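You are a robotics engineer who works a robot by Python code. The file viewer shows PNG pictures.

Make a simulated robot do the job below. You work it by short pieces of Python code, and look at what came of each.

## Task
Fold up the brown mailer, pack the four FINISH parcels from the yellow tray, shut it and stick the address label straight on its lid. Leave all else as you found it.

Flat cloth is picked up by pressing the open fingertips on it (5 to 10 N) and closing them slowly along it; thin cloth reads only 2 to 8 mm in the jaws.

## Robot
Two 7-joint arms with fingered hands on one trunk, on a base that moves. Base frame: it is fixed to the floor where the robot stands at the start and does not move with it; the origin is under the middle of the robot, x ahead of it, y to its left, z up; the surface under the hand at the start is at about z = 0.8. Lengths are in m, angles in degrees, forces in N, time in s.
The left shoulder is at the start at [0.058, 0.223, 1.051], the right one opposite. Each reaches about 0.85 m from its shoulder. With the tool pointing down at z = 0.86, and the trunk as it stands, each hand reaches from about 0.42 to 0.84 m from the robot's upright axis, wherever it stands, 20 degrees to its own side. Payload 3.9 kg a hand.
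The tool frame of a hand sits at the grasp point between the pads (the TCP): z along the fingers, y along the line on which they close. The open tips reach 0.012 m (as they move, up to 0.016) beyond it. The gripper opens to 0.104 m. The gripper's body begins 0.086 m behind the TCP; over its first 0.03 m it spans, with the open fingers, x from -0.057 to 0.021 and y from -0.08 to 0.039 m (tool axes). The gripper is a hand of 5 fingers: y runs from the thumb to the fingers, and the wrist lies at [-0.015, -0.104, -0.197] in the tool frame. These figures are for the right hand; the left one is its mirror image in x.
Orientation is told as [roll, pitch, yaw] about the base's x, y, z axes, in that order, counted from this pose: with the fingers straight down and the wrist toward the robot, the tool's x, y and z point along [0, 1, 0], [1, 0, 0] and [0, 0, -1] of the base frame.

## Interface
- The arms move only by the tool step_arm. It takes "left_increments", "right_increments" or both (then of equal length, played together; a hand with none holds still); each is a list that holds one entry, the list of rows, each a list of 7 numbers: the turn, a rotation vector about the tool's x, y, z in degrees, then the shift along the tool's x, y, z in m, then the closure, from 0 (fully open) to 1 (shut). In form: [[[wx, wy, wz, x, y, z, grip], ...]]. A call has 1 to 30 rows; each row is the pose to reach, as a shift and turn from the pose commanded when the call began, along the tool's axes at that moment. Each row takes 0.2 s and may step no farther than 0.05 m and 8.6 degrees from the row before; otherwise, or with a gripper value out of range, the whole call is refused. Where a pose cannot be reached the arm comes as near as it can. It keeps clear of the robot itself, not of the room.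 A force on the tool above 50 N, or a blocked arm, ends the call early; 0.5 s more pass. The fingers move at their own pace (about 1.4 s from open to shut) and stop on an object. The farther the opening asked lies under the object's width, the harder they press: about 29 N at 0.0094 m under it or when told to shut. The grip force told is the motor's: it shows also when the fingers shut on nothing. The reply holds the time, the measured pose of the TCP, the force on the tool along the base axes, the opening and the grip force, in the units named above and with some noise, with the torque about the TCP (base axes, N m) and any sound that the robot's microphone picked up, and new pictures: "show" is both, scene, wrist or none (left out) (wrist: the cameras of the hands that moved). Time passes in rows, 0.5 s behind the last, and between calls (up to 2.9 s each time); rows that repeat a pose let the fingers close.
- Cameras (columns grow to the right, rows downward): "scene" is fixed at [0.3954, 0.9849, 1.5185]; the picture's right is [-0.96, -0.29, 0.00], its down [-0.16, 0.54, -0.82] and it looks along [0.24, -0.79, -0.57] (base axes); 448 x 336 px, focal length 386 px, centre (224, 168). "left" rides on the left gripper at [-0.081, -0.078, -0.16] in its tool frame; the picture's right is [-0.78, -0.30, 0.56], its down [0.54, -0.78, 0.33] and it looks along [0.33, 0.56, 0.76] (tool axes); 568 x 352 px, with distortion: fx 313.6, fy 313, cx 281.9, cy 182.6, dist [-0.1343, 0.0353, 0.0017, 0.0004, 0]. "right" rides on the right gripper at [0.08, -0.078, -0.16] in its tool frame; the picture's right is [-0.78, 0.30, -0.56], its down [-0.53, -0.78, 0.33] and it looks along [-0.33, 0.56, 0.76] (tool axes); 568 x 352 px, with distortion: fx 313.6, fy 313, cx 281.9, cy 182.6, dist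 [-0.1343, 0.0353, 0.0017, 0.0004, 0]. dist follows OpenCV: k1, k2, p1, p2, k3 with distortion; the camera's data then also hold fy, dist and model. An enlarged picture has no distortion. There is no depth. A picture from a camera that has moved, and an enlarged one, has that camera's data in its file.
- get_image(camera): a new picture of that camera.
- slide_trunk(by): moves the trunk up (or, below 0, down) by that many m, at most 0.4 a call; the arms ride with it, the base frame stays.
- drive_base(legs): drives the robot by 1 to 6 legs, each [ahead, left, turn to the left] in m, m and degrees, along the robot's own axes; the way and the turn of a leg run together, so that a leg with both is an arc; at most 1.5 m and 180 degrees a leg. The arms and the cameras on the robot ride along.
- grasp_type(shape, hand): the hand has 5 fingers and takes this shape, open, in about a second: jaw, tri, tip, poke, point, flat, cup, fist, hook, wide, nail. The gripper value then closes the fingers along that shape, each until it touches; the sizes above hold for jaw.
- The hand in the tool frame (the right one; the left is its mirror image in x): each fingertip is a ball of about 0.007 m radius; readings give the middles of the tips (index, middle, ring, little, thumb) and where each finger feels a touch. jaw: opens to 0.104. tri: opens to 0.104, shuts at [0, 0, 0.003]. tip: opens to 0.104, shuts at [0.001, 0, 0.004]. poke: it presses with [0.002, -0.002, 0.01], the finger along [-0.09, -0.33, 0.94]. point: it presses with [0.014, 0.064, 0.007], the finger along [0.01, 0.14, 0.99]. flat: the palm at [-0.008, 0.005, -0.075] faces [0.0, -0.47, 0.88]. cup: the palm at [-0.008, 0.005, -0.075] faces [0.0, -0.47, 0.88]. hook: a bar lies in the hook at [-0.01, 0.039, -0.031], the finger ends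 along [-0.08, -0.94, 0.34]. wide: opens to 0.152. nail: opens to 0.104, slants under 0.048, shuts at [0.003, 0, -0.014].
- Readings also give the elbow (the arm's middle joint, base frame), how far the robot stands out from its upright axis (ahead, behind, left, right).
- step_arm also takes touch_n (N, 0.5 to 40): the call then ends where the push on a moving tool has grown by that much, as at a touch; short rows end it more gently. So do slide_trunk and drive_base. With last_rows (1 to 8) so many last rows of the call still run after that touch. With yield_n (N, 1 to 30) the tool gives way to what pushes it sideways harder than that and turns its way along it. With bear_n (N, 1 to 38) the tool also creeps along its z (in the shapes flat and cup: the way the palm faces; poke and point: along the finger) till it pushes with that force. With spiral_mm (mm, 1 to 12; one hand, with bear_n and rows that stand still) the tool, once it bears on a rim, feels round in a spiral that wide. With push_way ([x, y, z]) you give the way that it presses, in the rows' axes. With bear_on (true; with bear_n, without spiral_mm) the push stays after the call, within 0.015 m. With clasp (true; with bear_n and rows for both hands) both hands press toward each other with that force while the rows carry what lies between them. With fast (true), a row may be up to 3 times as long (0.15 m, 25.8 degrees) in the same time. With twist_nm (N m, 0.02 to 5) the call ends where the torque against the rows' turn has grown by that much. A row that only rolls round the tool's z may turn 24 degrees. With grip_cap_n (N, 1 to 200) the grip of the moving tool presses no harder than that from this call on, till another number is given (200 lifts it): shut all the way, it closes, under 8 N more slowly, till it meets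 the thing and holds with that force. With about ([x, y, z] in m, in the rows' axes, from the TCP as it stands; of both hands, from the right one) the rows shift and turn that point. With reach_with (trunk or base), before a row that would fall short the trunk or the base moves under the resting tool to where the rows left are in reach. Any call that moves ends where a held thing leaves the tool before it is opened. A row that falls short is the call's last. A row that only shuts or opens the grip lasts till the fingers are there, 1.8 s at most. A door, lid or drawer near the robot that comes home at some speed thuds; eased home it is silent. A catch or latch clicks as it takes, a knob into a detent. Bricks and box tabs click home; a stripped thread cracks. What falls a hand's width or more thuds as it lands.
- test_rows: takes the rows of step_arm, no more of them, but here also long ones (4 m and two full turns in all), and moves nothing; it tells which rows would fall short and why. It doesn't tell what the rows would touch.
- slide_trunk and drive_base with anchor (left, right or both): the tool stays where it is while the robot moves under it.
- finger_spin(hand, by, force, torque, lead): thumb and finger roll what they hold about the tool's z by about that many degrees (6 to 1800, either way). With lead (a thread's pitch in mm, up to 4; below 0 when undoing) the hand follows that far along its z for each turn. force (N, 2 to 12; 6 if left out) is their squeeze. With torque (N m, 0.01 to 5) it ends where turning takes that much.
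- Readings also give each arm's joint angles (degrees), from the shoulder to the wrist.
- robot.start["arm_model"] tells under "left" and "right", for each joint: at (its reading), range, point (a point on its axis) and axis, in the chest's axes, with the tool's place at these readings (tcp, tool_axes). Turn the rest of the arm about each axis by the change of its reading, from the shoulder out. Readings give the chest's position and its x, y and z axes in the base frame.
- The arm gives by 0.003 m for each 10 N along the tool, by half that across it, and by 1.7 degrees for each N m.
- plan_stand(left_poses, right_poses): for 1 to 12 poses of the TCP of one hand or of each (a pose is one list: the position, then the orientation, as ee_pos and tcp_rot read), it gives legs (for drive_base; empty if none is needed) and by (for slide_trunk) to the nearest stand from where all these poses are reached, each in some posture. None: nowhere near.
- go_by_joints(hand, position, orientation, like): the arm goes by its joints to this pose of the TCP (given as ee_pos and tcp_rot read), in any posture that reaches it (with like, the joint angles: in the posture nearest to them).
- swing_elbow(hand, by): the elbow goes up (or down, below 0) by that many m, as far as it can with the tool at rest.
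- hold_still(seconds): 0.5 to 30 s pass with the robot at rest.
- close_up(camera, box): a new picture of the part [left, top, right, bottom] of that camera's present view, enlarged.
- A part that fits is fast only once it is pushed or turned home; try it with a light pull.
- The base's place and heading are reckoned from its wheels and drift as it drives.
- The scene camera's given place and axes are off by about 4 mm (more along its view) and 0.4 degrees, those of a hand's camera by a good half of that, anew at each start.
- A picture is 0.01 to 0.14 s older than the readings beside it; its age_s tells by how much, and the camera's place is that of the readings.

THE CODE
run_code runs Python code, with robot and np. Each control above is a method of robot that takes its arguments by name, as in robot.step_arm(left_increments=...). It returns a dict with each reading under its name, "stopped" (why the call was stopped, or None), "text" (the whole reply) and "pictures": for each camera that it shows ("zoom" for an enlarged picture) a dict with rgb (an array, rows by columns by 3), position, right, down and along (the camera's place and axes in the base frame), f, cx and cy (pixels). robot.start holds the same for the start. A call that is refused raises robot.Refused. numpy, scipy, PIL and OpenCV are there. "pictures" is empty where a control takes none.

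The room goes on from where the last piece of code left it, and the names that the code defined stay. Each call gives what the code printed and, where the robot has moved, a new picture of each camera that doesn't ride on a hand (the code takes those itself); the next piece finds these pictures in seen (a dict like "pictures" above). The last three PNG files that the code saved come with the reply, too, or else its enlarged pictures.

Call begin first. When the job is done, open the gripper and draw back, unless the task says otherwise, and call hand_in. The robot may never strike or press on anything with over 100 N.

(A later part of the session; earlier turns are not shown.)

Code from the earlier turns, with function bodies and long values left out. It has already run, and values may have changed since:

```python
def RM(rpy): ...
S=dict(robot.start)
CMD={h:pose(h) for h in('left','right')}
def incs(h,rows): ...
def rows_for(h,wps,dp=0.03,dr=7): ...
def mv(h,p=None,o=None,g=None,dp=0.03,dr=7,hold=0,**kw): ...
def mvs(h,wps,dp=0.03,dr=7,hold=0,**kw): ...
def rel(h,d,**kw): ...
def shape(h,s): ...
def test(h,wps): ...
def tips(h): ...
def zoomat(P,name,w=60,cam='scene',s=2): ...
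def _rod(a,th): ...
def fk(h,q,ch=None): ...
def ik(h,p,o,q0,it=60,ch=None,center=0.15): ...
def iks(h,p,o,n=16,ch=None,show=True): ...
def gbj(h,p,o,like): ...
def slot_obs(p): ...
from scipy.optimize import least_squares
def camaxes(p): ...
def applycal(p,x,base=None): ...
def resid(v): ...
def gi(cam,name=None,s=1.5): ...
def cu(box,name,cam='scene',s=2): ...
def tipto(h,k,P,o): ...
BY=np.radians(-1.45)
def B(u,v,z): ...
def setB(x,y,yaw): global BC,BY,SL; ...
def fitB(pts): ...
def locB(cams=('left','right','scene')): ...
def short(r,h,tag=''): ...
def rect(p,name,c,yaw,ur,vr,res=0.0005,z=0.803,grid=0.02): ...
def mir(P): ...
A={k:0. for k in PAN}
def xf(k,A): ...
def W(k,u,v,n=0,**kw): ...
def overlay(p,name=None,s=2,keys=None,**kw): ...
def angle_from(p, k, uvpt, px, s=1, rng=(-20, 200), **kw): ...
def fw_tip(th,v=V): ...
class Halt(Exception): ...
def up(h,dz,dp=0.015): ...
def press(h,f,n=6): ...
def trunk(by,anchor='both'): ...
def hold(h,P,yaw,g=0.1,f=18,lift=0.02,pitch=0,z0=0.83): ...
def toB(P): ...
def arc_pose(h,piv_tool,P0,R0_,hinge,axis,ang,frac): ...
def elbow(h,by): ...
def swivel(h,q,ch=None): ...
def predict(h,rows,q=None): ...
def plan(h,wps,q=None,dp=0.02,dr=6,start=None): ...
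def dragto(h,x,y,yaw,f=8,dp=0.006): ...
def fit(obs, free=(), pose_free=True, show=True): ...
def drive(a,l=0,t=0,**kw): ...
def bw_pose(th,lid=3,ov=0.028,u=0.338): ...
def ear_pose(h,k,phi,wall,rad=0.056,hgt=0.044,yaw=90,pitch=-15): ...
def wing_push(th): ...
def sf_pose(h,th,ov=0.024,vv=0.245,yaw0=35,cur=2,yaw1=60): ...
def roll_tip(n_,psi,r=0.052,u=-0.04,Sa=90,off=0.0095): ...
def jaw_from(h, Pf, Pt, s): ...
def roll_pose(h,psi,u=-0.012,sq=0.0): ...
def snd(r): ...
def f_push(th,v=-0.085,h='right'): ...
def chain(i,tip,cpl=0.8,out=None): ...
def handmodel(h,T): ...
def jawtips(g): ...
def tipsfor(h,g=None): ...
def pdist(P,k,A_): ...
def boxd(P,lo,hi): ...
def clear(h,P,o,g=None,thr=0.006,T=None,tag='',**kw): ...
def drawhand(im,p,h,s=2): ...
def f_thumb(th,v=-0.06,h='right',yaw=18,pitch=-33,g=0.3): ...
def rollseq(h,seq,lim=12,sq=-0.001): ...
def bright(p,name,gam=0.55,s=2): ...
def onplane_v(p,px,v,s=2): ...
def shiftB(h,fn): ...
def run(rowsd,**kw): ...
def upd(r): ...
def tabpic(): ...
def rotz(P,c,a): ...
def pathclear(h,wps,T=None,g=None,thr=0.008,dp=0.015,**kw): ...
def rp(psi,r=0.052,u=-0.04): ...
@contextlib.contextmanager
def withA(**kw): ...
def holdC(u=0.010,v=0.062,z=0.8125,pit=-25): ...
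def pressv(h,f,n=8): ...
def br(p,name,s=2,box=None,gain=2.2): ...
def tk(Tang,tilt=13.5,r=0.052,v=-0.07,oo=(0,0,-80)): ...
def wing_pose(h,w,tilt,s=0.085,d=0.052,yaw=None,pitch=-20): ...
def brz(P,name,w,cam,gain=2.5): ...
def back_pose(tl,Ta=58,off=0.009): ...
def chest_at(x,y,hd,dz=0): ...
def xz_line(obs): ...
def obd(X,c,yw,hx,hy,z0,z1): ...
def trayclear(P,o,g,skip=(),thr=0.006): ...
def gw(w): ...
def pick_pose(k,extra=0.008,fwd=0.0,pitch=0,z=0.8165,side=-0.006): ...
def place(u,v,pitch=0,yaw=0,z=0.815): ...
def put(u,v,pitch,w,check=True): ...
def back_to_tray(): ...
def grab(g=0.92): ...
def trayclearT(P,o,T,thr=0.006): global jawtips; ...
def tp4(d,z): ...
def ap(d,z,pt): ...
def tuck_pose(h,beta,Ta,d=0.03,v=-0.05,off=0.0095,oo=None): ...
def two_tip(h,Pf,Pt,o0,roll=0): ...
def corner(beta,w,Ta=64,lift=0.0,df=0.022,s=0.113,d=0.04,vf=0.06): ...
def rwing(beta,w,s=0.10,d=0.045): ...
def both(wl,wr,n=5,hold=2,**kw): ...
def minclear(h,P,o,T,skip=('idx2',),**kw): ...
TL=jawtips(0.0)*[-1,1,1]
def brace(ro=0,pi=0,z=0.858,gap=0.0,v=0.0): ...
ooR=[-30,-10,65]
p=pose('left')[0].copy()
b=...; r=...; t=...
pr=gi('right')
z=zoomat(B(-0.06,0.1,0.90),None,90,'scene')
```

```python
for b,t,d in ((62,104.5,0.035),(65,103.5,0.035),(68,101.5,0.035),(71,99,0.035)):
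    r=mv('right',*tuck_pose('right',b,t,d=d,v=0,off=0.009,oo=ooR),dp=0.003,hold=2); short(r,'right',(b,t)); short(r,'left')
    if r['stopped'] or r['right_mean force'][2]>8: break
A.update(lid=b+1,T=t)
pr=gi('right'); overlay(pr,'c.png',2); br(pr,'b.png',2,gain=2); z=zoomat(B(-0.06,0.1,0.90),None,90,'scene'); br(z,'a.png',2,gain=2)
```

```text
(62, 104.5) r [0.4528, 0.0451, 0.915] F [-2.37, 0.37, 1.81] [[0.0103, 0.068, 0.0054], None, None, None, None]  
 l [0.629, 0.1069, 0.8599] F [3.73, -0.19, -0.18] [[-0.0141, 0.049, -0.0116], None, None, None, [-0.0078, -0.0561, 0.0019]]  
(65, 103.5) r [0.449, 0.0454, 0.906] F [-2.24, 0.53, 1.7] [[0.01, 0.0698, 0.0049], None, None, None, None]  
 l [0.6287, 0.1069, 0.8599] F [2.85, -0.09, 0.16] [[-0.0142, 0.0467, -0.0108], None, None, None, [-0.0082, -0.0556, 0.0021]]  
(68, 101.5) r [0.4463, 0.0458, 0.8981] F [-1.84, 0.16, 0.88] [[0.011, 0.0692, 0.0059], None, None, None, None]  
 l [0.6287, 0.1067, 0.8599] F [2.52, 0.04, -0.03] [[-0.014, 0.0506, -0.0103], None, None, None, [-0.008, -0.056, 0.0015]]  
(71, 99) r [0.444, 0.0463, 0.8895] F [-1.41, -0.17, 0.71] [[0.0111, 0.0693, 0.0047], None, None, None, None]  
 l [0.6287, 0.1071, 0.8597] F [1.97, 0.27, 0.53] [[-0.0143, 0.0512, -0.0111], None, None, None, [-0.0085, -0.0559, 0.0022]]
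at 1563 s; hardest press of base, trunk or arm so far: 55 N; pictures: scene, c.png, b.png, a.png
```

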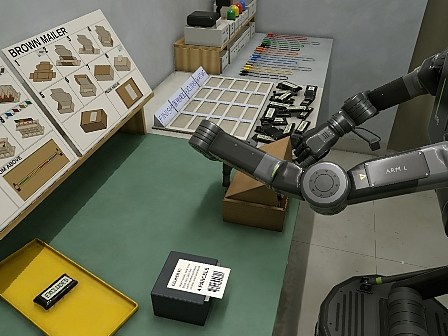

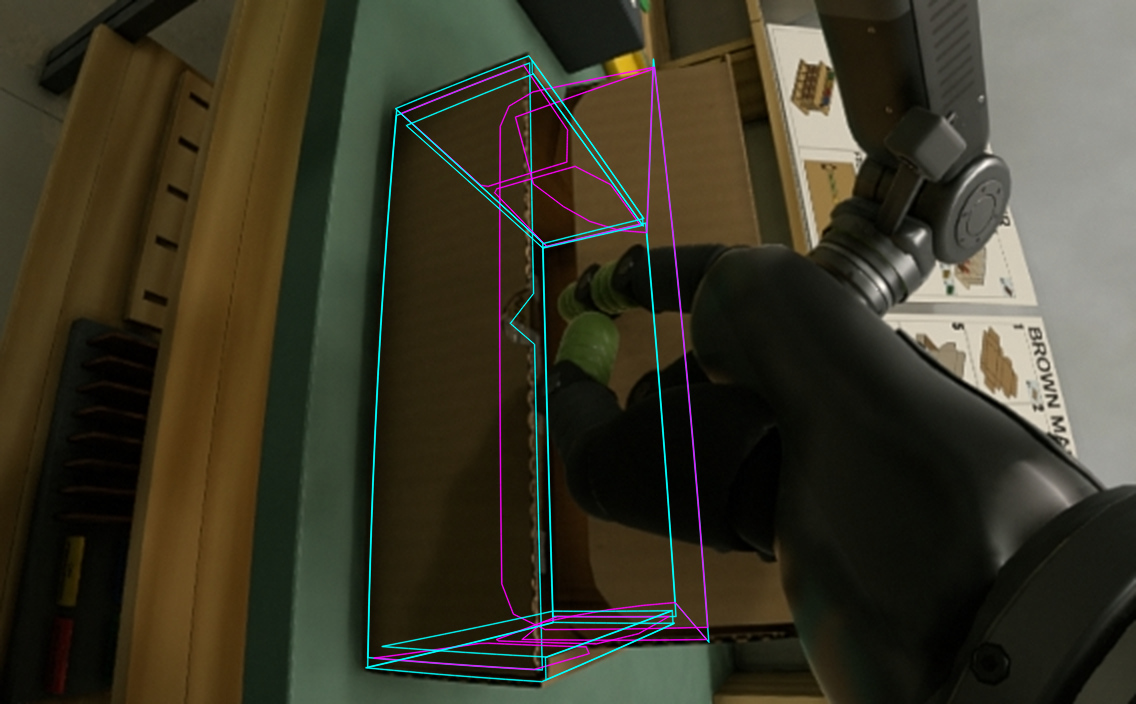

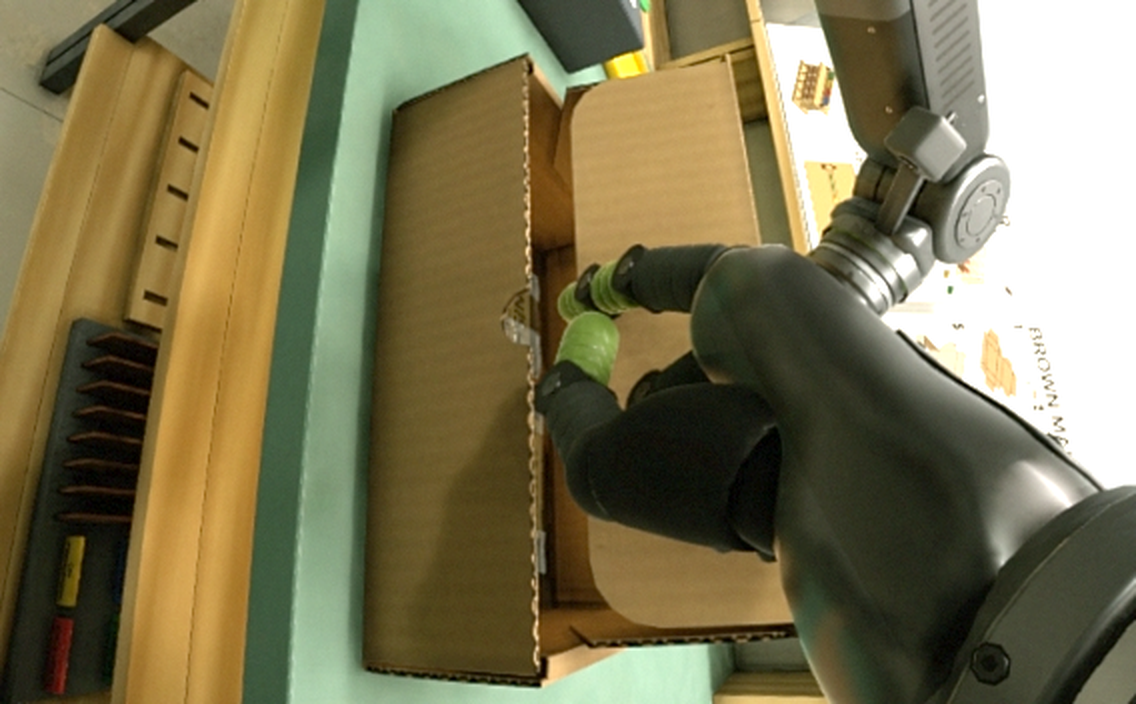

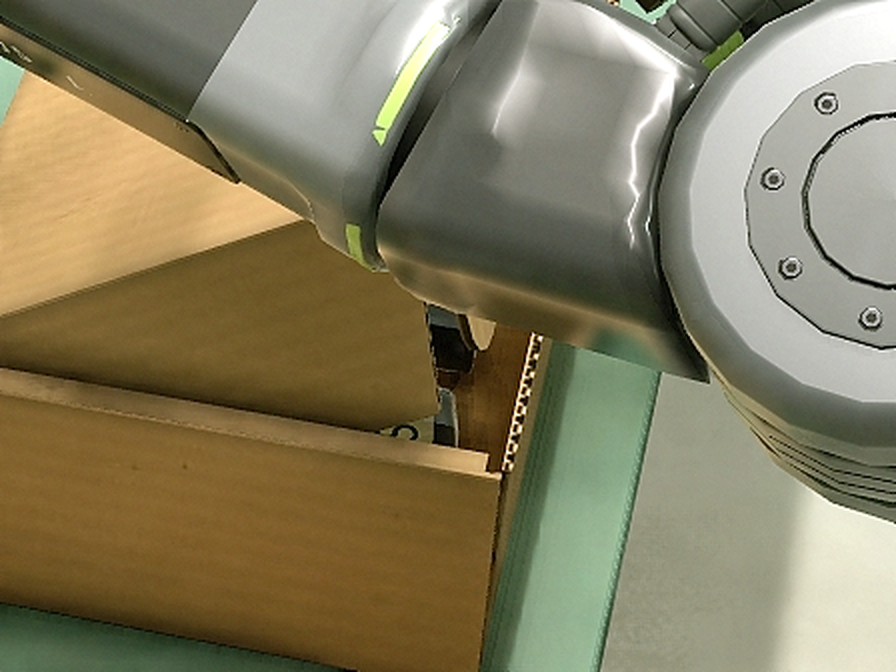

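```python
A.update(lid=59,T=100)
oR=[(pr,2,'base',(-0.080,-0.1245,-0.001),(364,668)),(pr,2,'F',(-0.152,-0.122,-0.0015),(538,686)),(pr,2,'F',(-0.152,0.122,-0.0015),(525,55)),(pr,2,'base',(-0.080,0.1245,-0.001),(394,111)),
(pr,2,'lid',(0.306,0.1115),(731,54)),(pr,2,'wL',(0.279,0.176),(567,90)),(pr,2,'T',((0.375,-0.093),(0.375,0.093)),(574,200)),(pr,2,'T',((0.375,-0.093),(0.375,0.093)),(589,540))]
fit(oR,('lid','T')); yb=np.degrees(BY)
R_,t_=xf('T',A); print('tip in tuck frame',R_.T@(tips('right')[0]-t_)-[0.307,0,0])
bb=A['lid']-1
r=mv('right',*tuck_pose('right',bb,90,d=0.058,v=0,off=0.009,oo=ooR),dp=0.003,hold=2); short(r,'right'); short(r,'left')
A.update(T=90); pr=gi('right'); overlay(pr,'c.png',2)
```

```text
fit B [0.5396 0.1085] 0.62 {'lid': np.float64(59.8), 'T': np.float64(98.5)} res mm [1.7 2.4 0.3 3.6 2.9 2.3 0.1 0.2]
tip in tuck frame [ 0.06791633  0.00106117 -0.00266665]
 r [0.433, 0.0443, 0.9078] F [-0.99, -0.14, 0.02] [[0.0099, 0.0692, 0.0058], None, None, None, None]  
 l [0.6285, 0.1069, 0.8598] F [1.16, 0.41, -0.12] [None, None, None, None, [-0.008, -0.0563, 0.0019]]
at 1567 s; hardest press of base, trunk or arm so far: 55 N; pictures: scene, c.png
```

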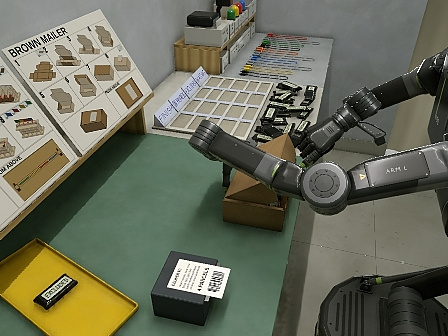

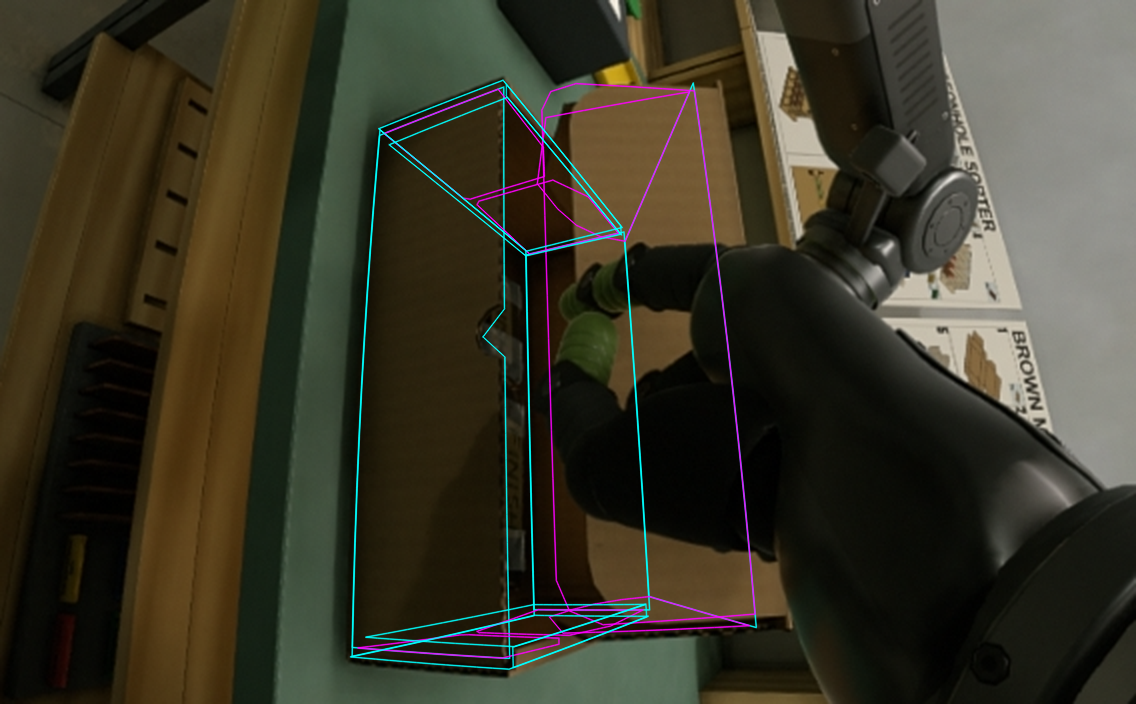

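```python
p,R=CMD['right']
r=mvs('right',[(p+[-0.012,0,0.012],None),(p+[-0.025,0,0.035],None)],dp=0.004); r=mv('right',None,None,hold=2); short(r,'right')
p,R=CMD['left']
r=mvs('left',[(p+[0.008,0,0.0],None),(p+[0.008,0,0.12],None)],dp=0.015); short(r,'left')
pr=gi('right'); br(pr,'c.png',2,gain=1.6)
print(S['right_joint angles'],S['right_elbow'])
```

```text
r [0.41, 0.0445, 0.942] F [0.0, -0.03, 0.05] None  
 l [0.6367, 0.1074, 0.9804] F [-0.1, 0.2, -0.1] None  
[51.7, 22.3, -62.5, 138.4, 20.9, -90.5, 11.4] [0.3013, -0.2964, 0.9429]
at 1576 s; hardest press of base, trunk or arm so far: 55 N; pictures: scene, c.png
```

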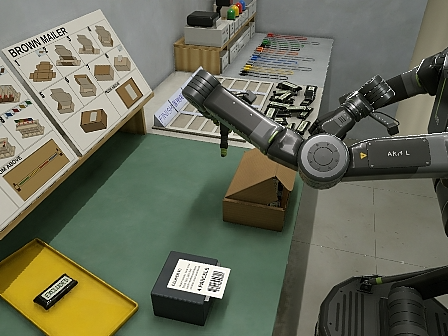

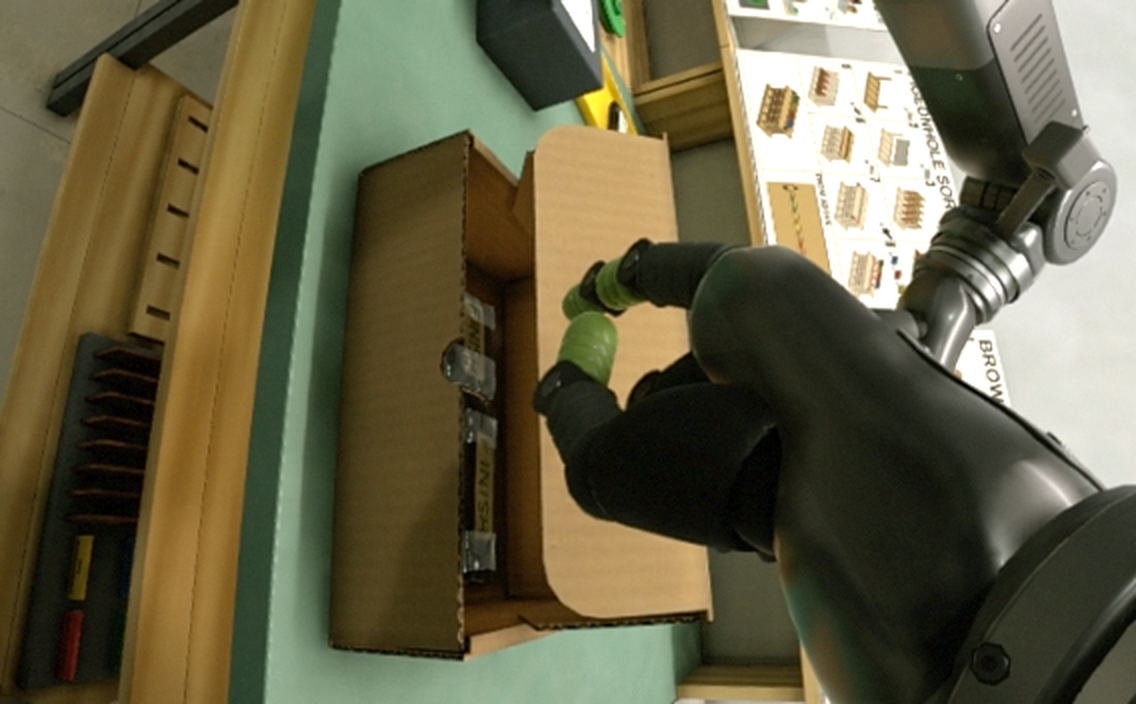

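```python
A.update(lid=55,T=75)
oR=[(pr,2,'base',(-0.080,-0.1245,-0.001),(330,648)),(pr,2,'F',(-0.152,-0.122,-0.0015),(462,658)),(pr,2,'F',(-0.152,0.122,-0.0015),(468,130)),(pr,2,'base',(-0.080,0.1245,-0.001),(359,173)),
(pr,2,'lid',(0.306,0.1115),(666,133)),(pr,2,'lid',(0.306,-0.1115),(712,620)),(pr,2,'wL',(0.279,0.176),(528,153)),(pr,2,'T',((0.375,-0.093),(0.375,0.093)),(535,200)),(pr,2,'T',((0.375,-0.093),(0.375,0.093)),(543,540))]
fit(oR,('lid','T')); yb=np.degrees(BY)
def lidpress(beta,s=0.125,v=0.01,off=0.0092,ro=0,pi=-8,g=0.0):
    TLg=jawtips(g)*[-1,1,1]
    Pf=W('lid',0.153+s,v-0.03,-off,K=89,lid=beta+1); Pt=W('lid',0.153+s,v+0.03,-off,K=89,lid=beta+1)
    n=W('lid',0.2,0,-1,K=89,lid=beta+1)-W('lid',0.2,0,0,K=89,lid=beta+1)
    oo=[ro,pi,yb-87]
    def f(x):
        R=RM([ro,x[0],x[1]]); d=R@(TLg[0]-TLg[4]); return np.cross(d/np.linalg.norm(d),(Pf-Pt)/0.06)
    x=least_squares(f,[0,-87]).x; oo=[ro,x[0],x[1]]
    return (Pf+Pt)/2-RM(oo)@((TLg[0]+TLg[4])/2),oo
for ro in (-10,0,10):
    print(ro,lidpress(54,ro=ro))
    for b in (54,65,80,89):
        with withA(lid=b+1,T=100): clear('left',*lidpress(b,ro=ro),T=TL,thr=0.01)
    plan('left',[(np.r_[0.56,0.12,1.02],lidpress(54,ro=ro)[1])]+[lidpress(b,ro=ro,off=o) for b,o in ((54,0.03),(54,0.009),(65,0.009),(80,0.009),(89,0.009))])
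```

```text
fit B [0.5372 0.1068] 0.85 {'lid': np.float64(54.3), 'T': np.float64(85.7)} res mm [0.8 2.  1.8 2.9 2.6 1.4 2.5 0.4 0.4]
-10 (array([0.52486485, 0.11620772, 0.95797802]), [-10, np.float64(0.002448380335985007), np.float64(-86.31495924984966)])
 thb2-lid -0, idx2-lid -0, mid2-lid 6
 thb2-lid -0, idx2-lid -0, mid2-lid 3
 mid2-lid -1, thb2-lid -0, idx2-lid -0, rng2-lid 2
 mid2-lid -4, rng2-lid -4, thb2-lid -0, idx2-lid -0
plan left err 0.0000 margin 21 at 1/15 [81, 19, -49, 57, 94, -94, -48] elbow zmin 1.039 wrist zmin 1.080 end q [69, 37, -65, 90, 100, -75, -36] elbow [0.33 0.43 1.04]
0 (array([0.52454273, 0.11620296, 0.95850948]), [0, np.float64(-0.4909664062017903), np.float64(-86.35775942421041)])
 thb2-lid -0, idx2-lid -0, mid2-lid 9
 thb2-lid -0, idx2-lid -0, mid2-lid 6
 thb2-lid -0, idx2-lid -0, mid2-lid 2, rng2-lid 8
 mid2-lid -1, thb2-lid -0, idx2-lid -0, rng2-lid 2
plan left err 0.0000 margin 23 at 0/15 [80, 17, -48, 54, 91, -92, -52] elbow zmin 1.036 wrist zmin 1.085 end q [67, 40, -64, 99, 92, -69, -35] elbow [0.31 0.45 1.04]
10 (array([0.5241332 , 0.11619691, 0.95897677]), [10, np.float64(-0.969370923217358), np.float64(-86.48549040046348)])
 thb2-lid -0, idx2-lid -0
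 thb2-lid -0, idx2-lid -0, mid2-lid 8
 thb2-lid -0, idx2-lid -0, mid2-lid 5
 thb2-lid -0, idx2-lid -0, mid2-lid 2, rng2-lid 8
plan left err 0.0000 margin 24 at 0/15 [79, 18, -48, 57, 90, -91, -52] elbow zmin 1.030 wrist zmin 1.084 end q [65, 43, -63, 108, 82, -64, -33] elbow [0.3  0.47 1.03]
at 1576 s; hardest press of base, trunk or arm so far: 55 N; pictures: none, as the robot has not moved
```

```python
w0=lidpress(53.3,off=0.03,ro=0)
r=mvs('left',[(np.r_[0.58,0.115,1.01],w0[1]),w0],dp=0.02); short(r,'left')
r=mv('left',*lidpress(53.3,off=0.012),dp=0.005,hold=1); short(r,'left')
r=mv('left',*lidpress(55),dp=0.003,hold=2); short(r,'left')
r=mv('left',*lidpress(57),dp=0.003,hold=2); short(r,'left')
A.update(lid=57.5)
r=mv('right',*tuck_pose('right',56.5,86,d=0.048,v=0,off=0.015,oo=ooR),dp=0.005,hold=2); short(r,'right')
pr=gi('right'); overlay(pr,'c.png',2); z=zoomat(B(-0.03,0.1,0.90),None,100,'scene'); overlay(z,'a.png',2)
```

```text
l [0.5372, 0.1162, 0.9755] F [0.9, 0.2, -0.2] None  
 l [0.527, 0.1145, 0.9618] F [-0.2, -0.3, -0.5] None  
 l [0.5244, 0.1163, 0.9566] F [0.89, -0.31, 1.08] [None, None, None, None, [-0.0042, -0.0599, 0.0068]]  
 l [0.5193, 0.117, 0.9532] F [0.84, -0.15, 1.16] [None, None, None, None, [-0.0041, -0.0628, 0.0062]]  
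 r [0.4316, 0.0416, 0.9277] F [0.03, -0.27, -0.16] None
at 1583 s; hardest press of base, trunk or arm so far: 55 N; pictures: scene, c.png, a.png
```

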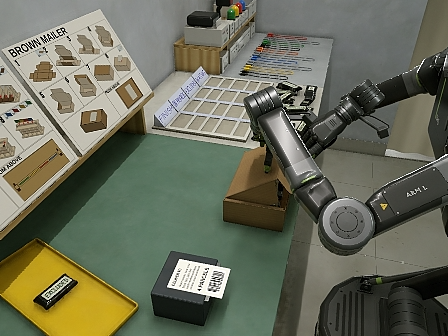

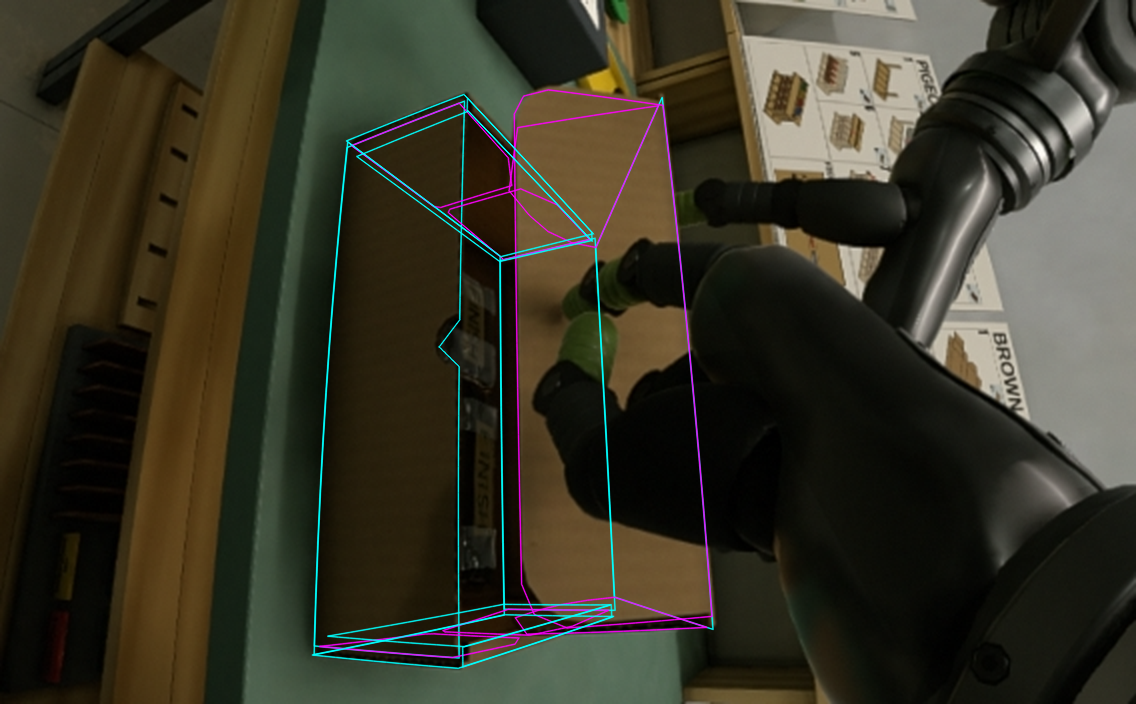

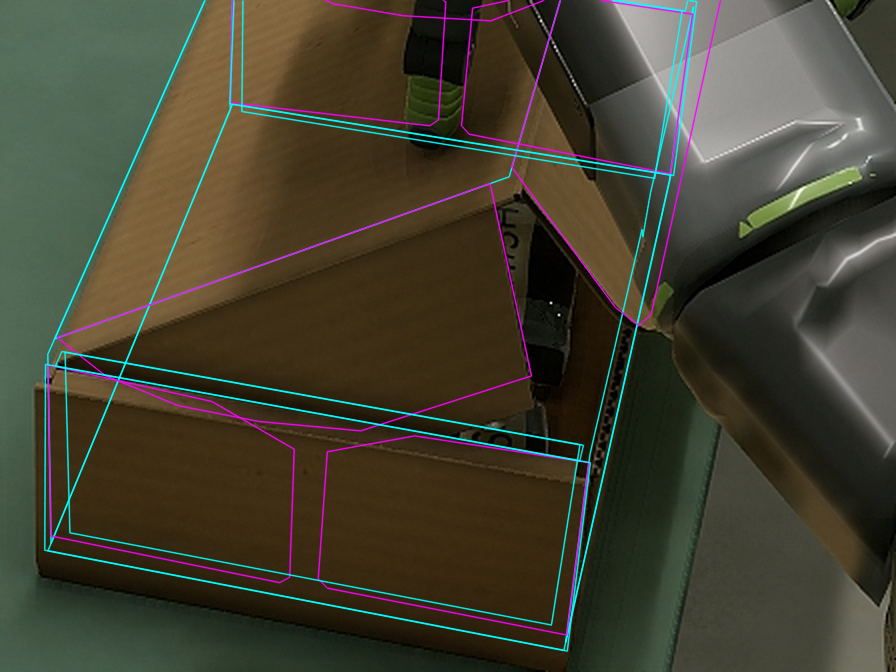

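```python
for b,t in ((57.5,92),(59,100),(61,104.5),(63,105)):
    r=both(lidpress(b+0.5),tuck_pose('right',b,t,d=0.048,v=0,off=0.009,oo=ooR),n=3,hold=1)
    if r['stopped']: break
A.update(lid=b+1,T=t)
pr=gi('right'); overlay(pr,'c.png',2); z=zoomat(B(-0.05,0.1,0.89),None,75,'scene'); br(z,'a.png',2,gain=2)
```

```text
l [0.518, 0.1155, 0.9519] F [0.5, -0.7, 0.4] [None, None, None, None, [-0.0049, -0.0616, 0.0088]]  
 r [0.438, 0.0459, 0.9185] F [0.2, 0.0, 0.7] [[0.0117, 0.0691, 0.0054], None, None, None, None]  
 l [0.5176, 0.1176, 0.9477] F [0.3, -0.5, 1.0] [None, None, None, None, [-0.0042, -0.0606, 0.0094]]  
 r [0.4435, 0.0442, 0.9092] F [-2.0, -0.3, 1.5] [[0.0101, 0.0694, 0.0048], None, None, None, None]  
 l [0.5144, 0.1183, 0.9445] F [-0.2, -0.3, 1.2] [None, None, None, None, [-0.0052, -0.062, 0.0092]]  
 r [0.4471, 0.045, 0.9026] F [-1.9, 0.7, 0.7] [[0.0103, 0.0705, 0.0052], None, None, None, None]  
 l [0.5127, 0.1164, 0.9414] F [1.1, 0.5, 0.9] [None, None, None, None, [-0.0037, -0.0619, 0.0095]]  
 r [0.4468, 0.0456, 0.8969] F [-1.1, 1.3, 0.5] [[0.0108, 0.0694, 0.0041], None, None, None, None]
at 1591 s; hardest press of base, trunk or arm so far: 55 N; pictures: scene, c.png, a.png
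```

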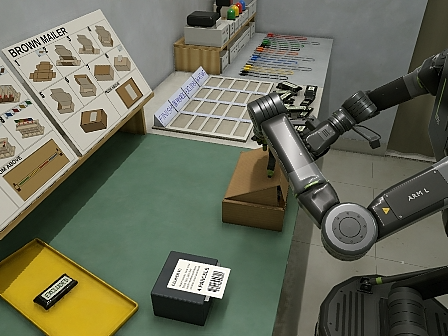

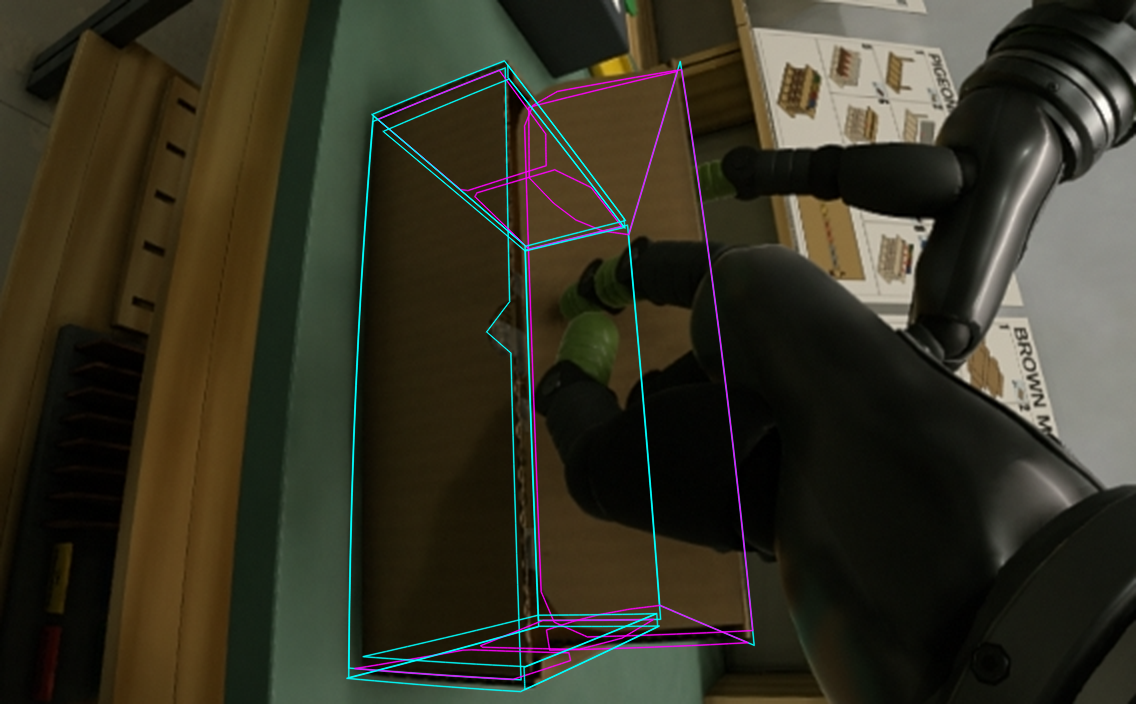

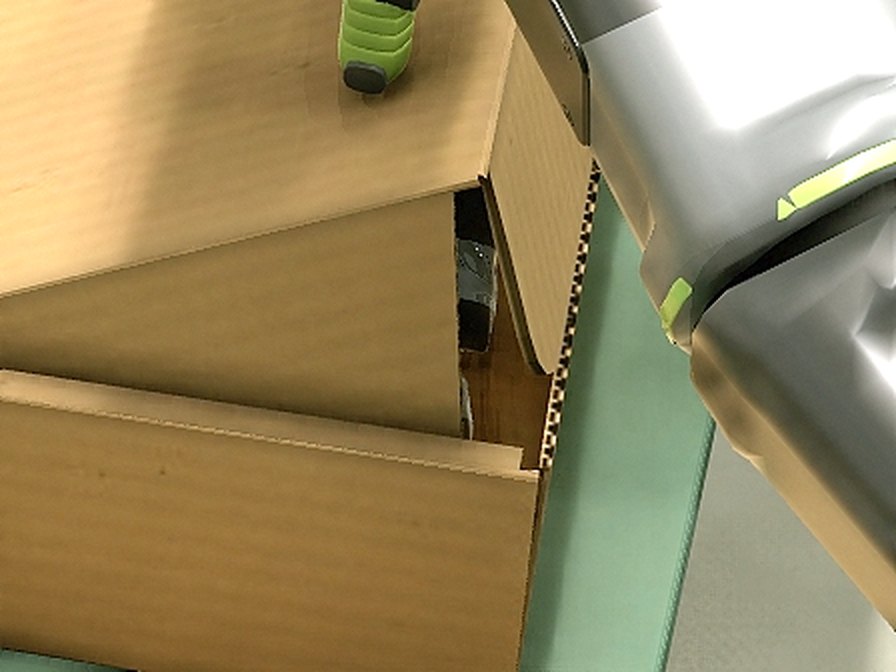

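```python
z1=brz(B(-0.075,0.08,0.877),'a.png',110,'right',3); z2=brz(B(-0.075,-0.085,0.877),'b.png',110,'right',3)
pl=gi('left'); br(pl,'c.png',2,gain=1.6)
```

```text
at 1594 s; hardest press of base, trunk or arm so far: 55 N; pictures: a.png, b.png, c.png
```

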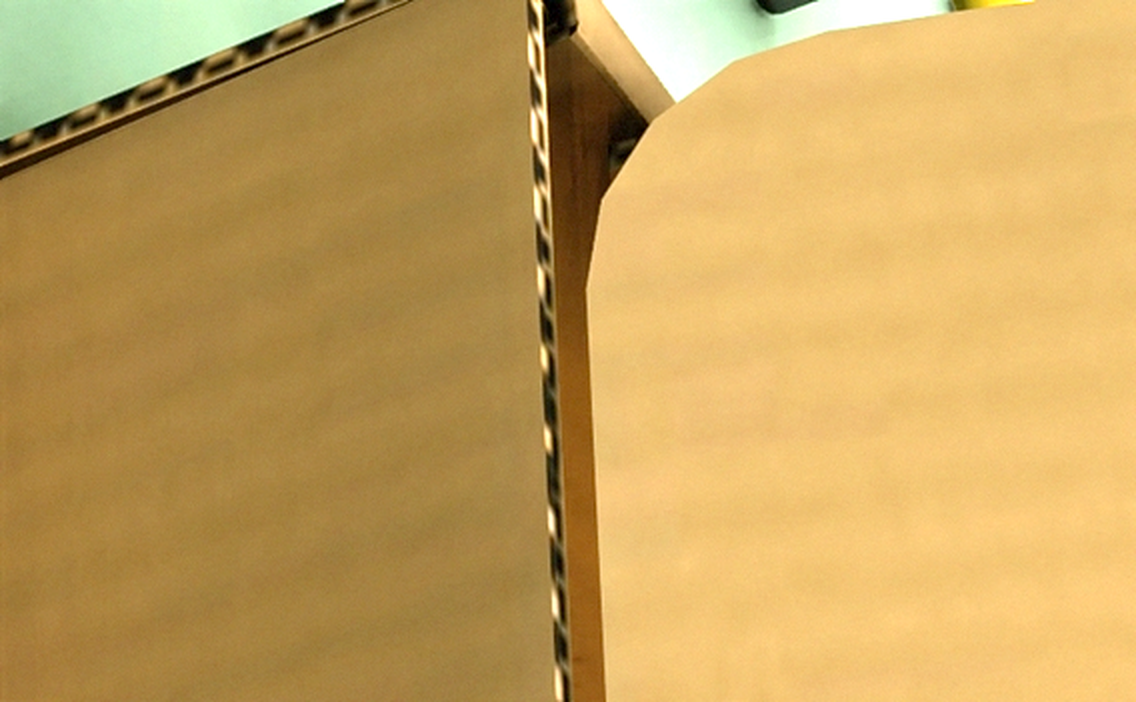

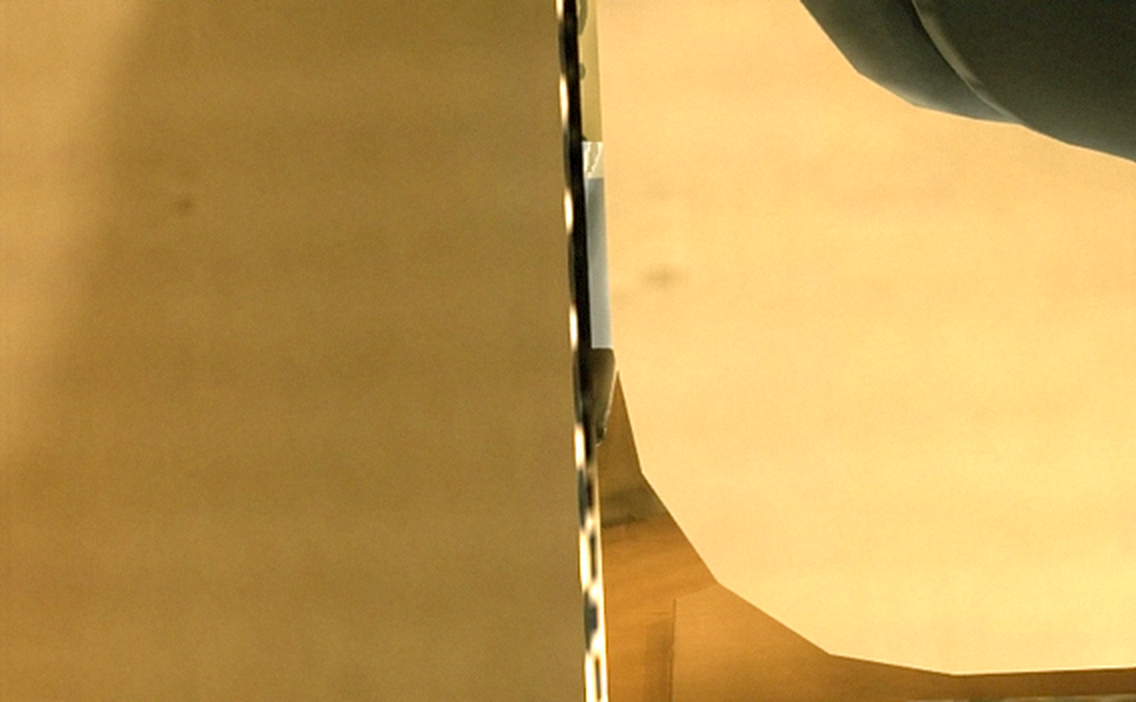

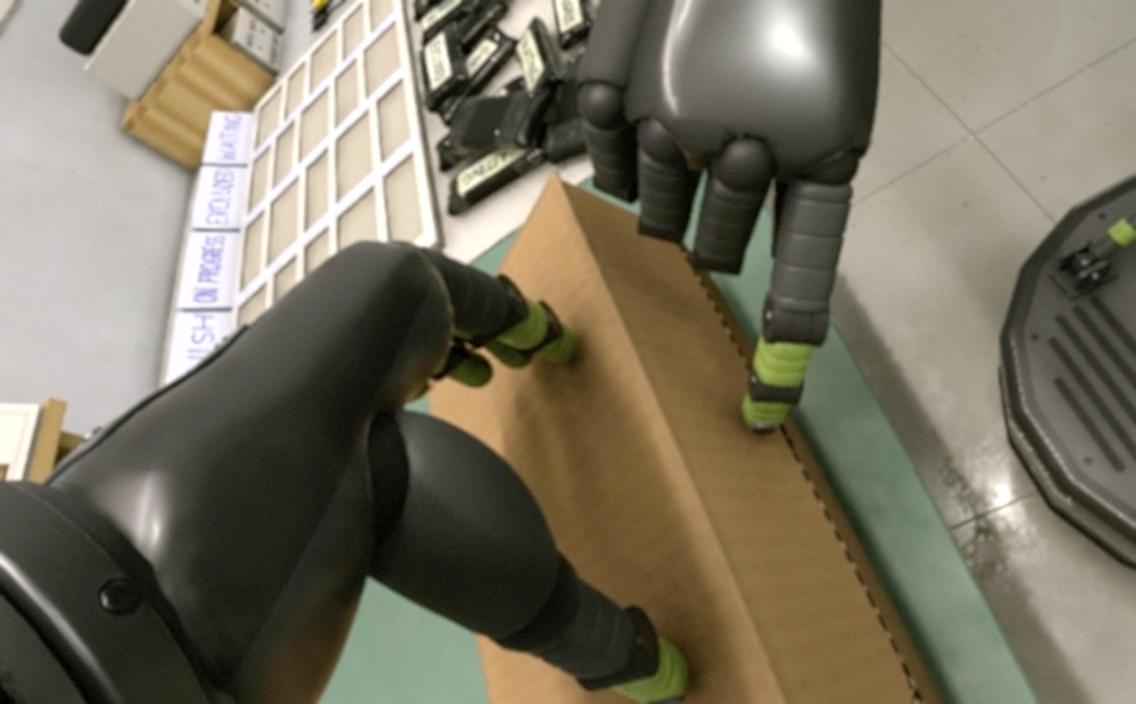

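```python
z1=brz(B(-0.073,0.075,0.877),'a.png',100,'left',3); print(pl['position'],toB(pl['position']))
z2=brz(B(-0.073,-0.02,0.877),'b.png',100,'left',3)
```

```text
[0.427765   0.18925458 1.09984931] [-0.1082  0.0841  1.0998]
at 1594 s; hardest press of base, trunk or arm so far: 55 N; pictures: a.png, b.png
```

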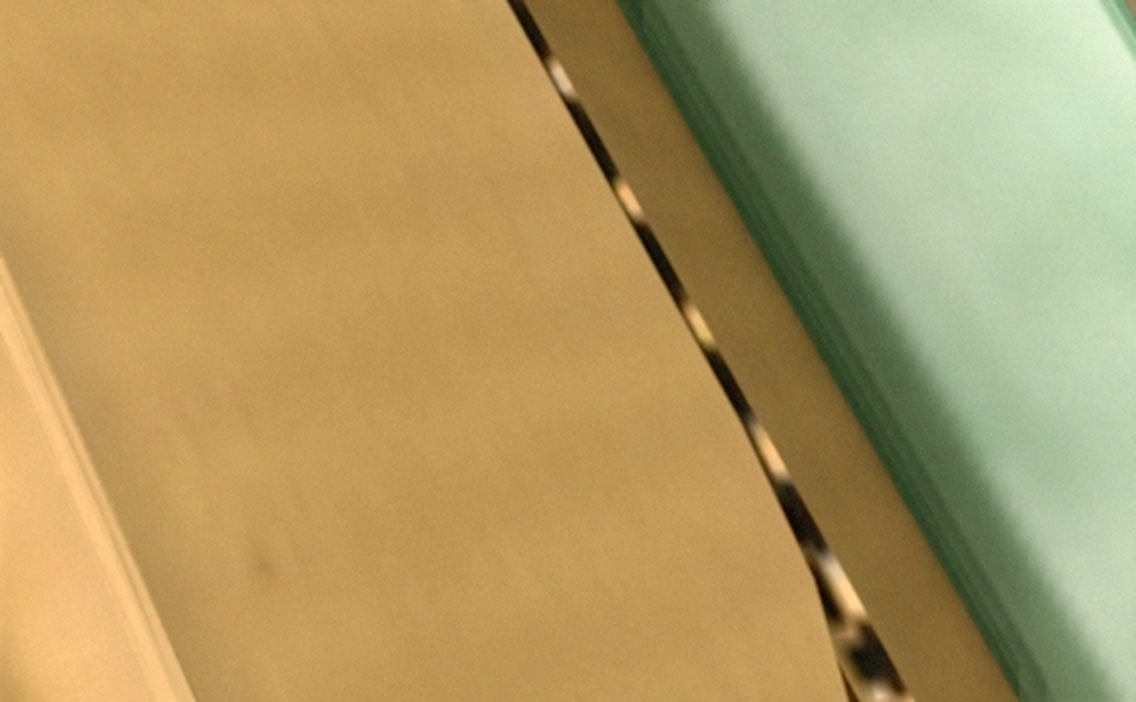

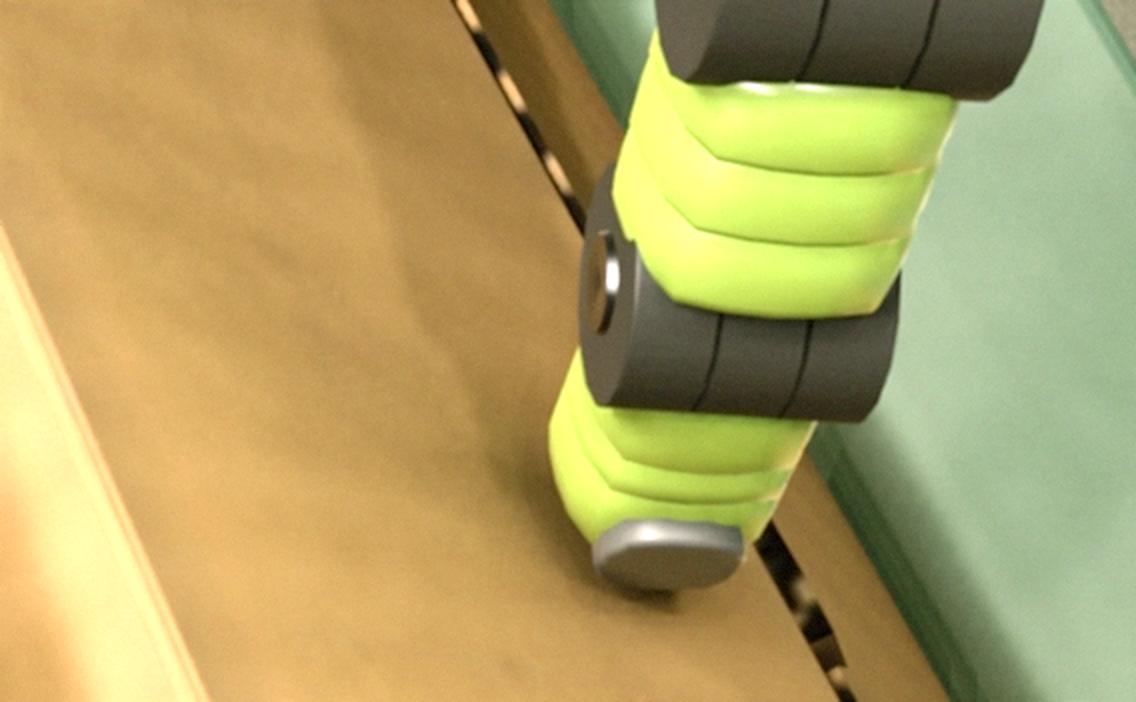

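```python
pR,RR=CMD['right']; pL,RL=CMD['left']
e=np.radians(26.5)
r=both((pL+0.004*np.array([-np.cos(e),0,np.sin(e)])+[0,0,-0.0003],None),(pR+[0.004,0,-0.004],None),n=3,hold=2)
z1=brz(B(-0.073,0.075,0.877),'a.png',100,'left',3); z2=brz(B(-0.075,0.08,0.877),'b.png',110,'right',3)
```

```text
l [0.5082, 0.118, 0.9434] F [1.21, 0.06, 1.53] [[-0.0094, 0.0559, 0.011], None, None, None, None]  
 r [0.4487, 0.0455, 0.8931] F [-2.24, -0.44, 1.8] [[0.011, 0.0697, 0.0043], None, None, None, None]
at 1595 s; hardest press of base, trunk or arm so far: 55 N; pictures: scene, a.png, b.png
```

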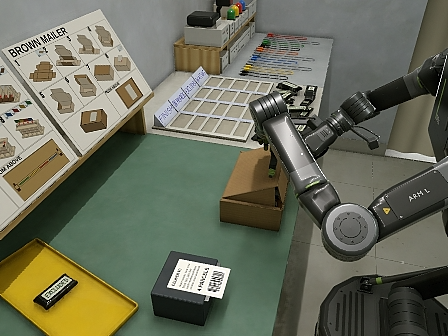

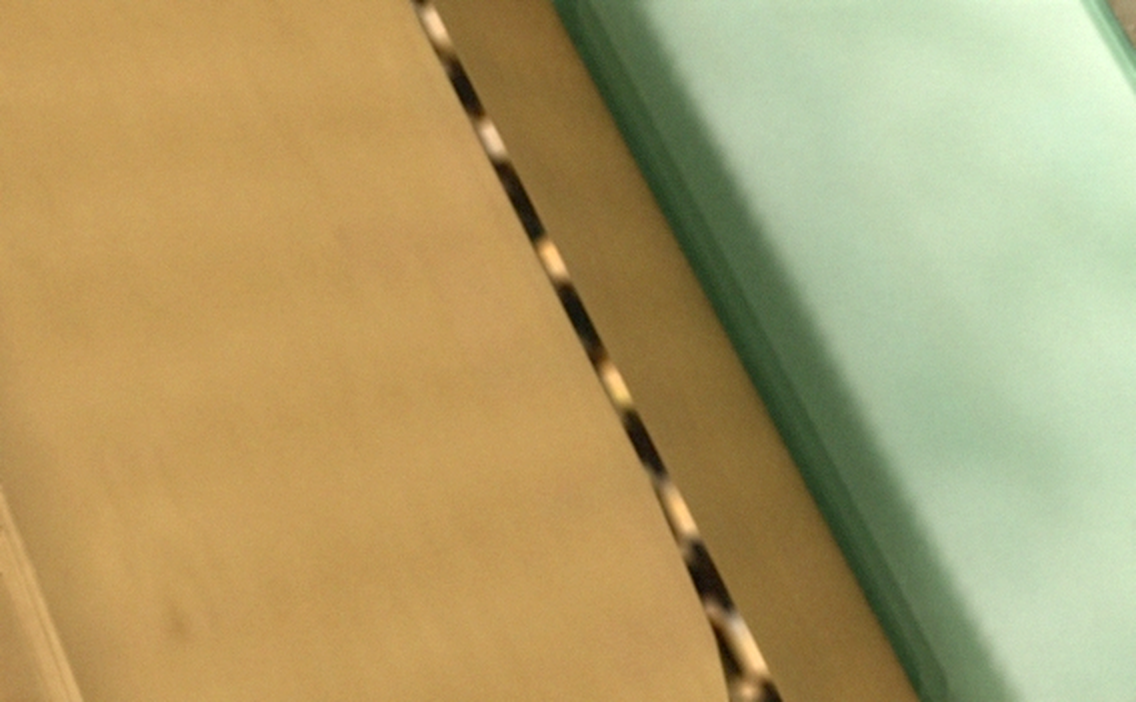

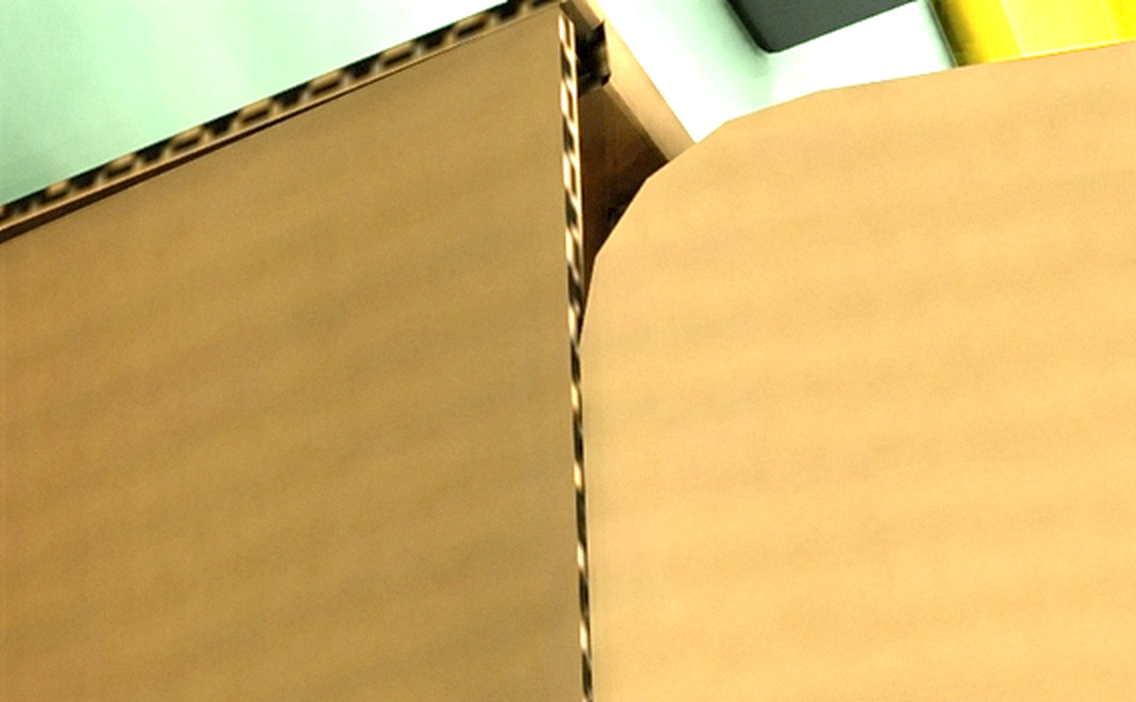

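```python
pR,RR=CMD['right']; pL,RL=CMD['left']
r=mv('left',pL+[-0.001,0,-0.001],None,hold=2); short(r,'left')
pL,RL=CMD['left']
r=both((pL+0.002*np.array([-np.cos(e),0,np.sin(e)])+[0,0,-0.0005],None),(pR+[0.004,0,-0.001],None),n=3,hold=2)
z1=brz(B(-0.070,0.075,0.877),'a.png',100,'left',3); z2=brz(B(-0.072,0.08,0.877),'b.png',110,'right',3)
```

```text
l [0.5078, 0.1172, 0.9429] F [1.73, 0.78, 2.27] [[-0.009, 0.0566, 0.0103], None, None, None, None]  
 l [0.5068, 0.1168, 0.9439] F [3.47, -0.11, 3.07] [[-0.0083, 0.0569, 0.0102], None, None, None, None]  
 r [0.4513, 0.047, 0.8924] F [-5.14, -0.24, 2.46] [[0.0121, 0.068, 0.0045], None, None, None, None]
at 1598 s; hardest press of base, trunk or arm so far: 55 N; pictures: scene, a.png, b.png
```

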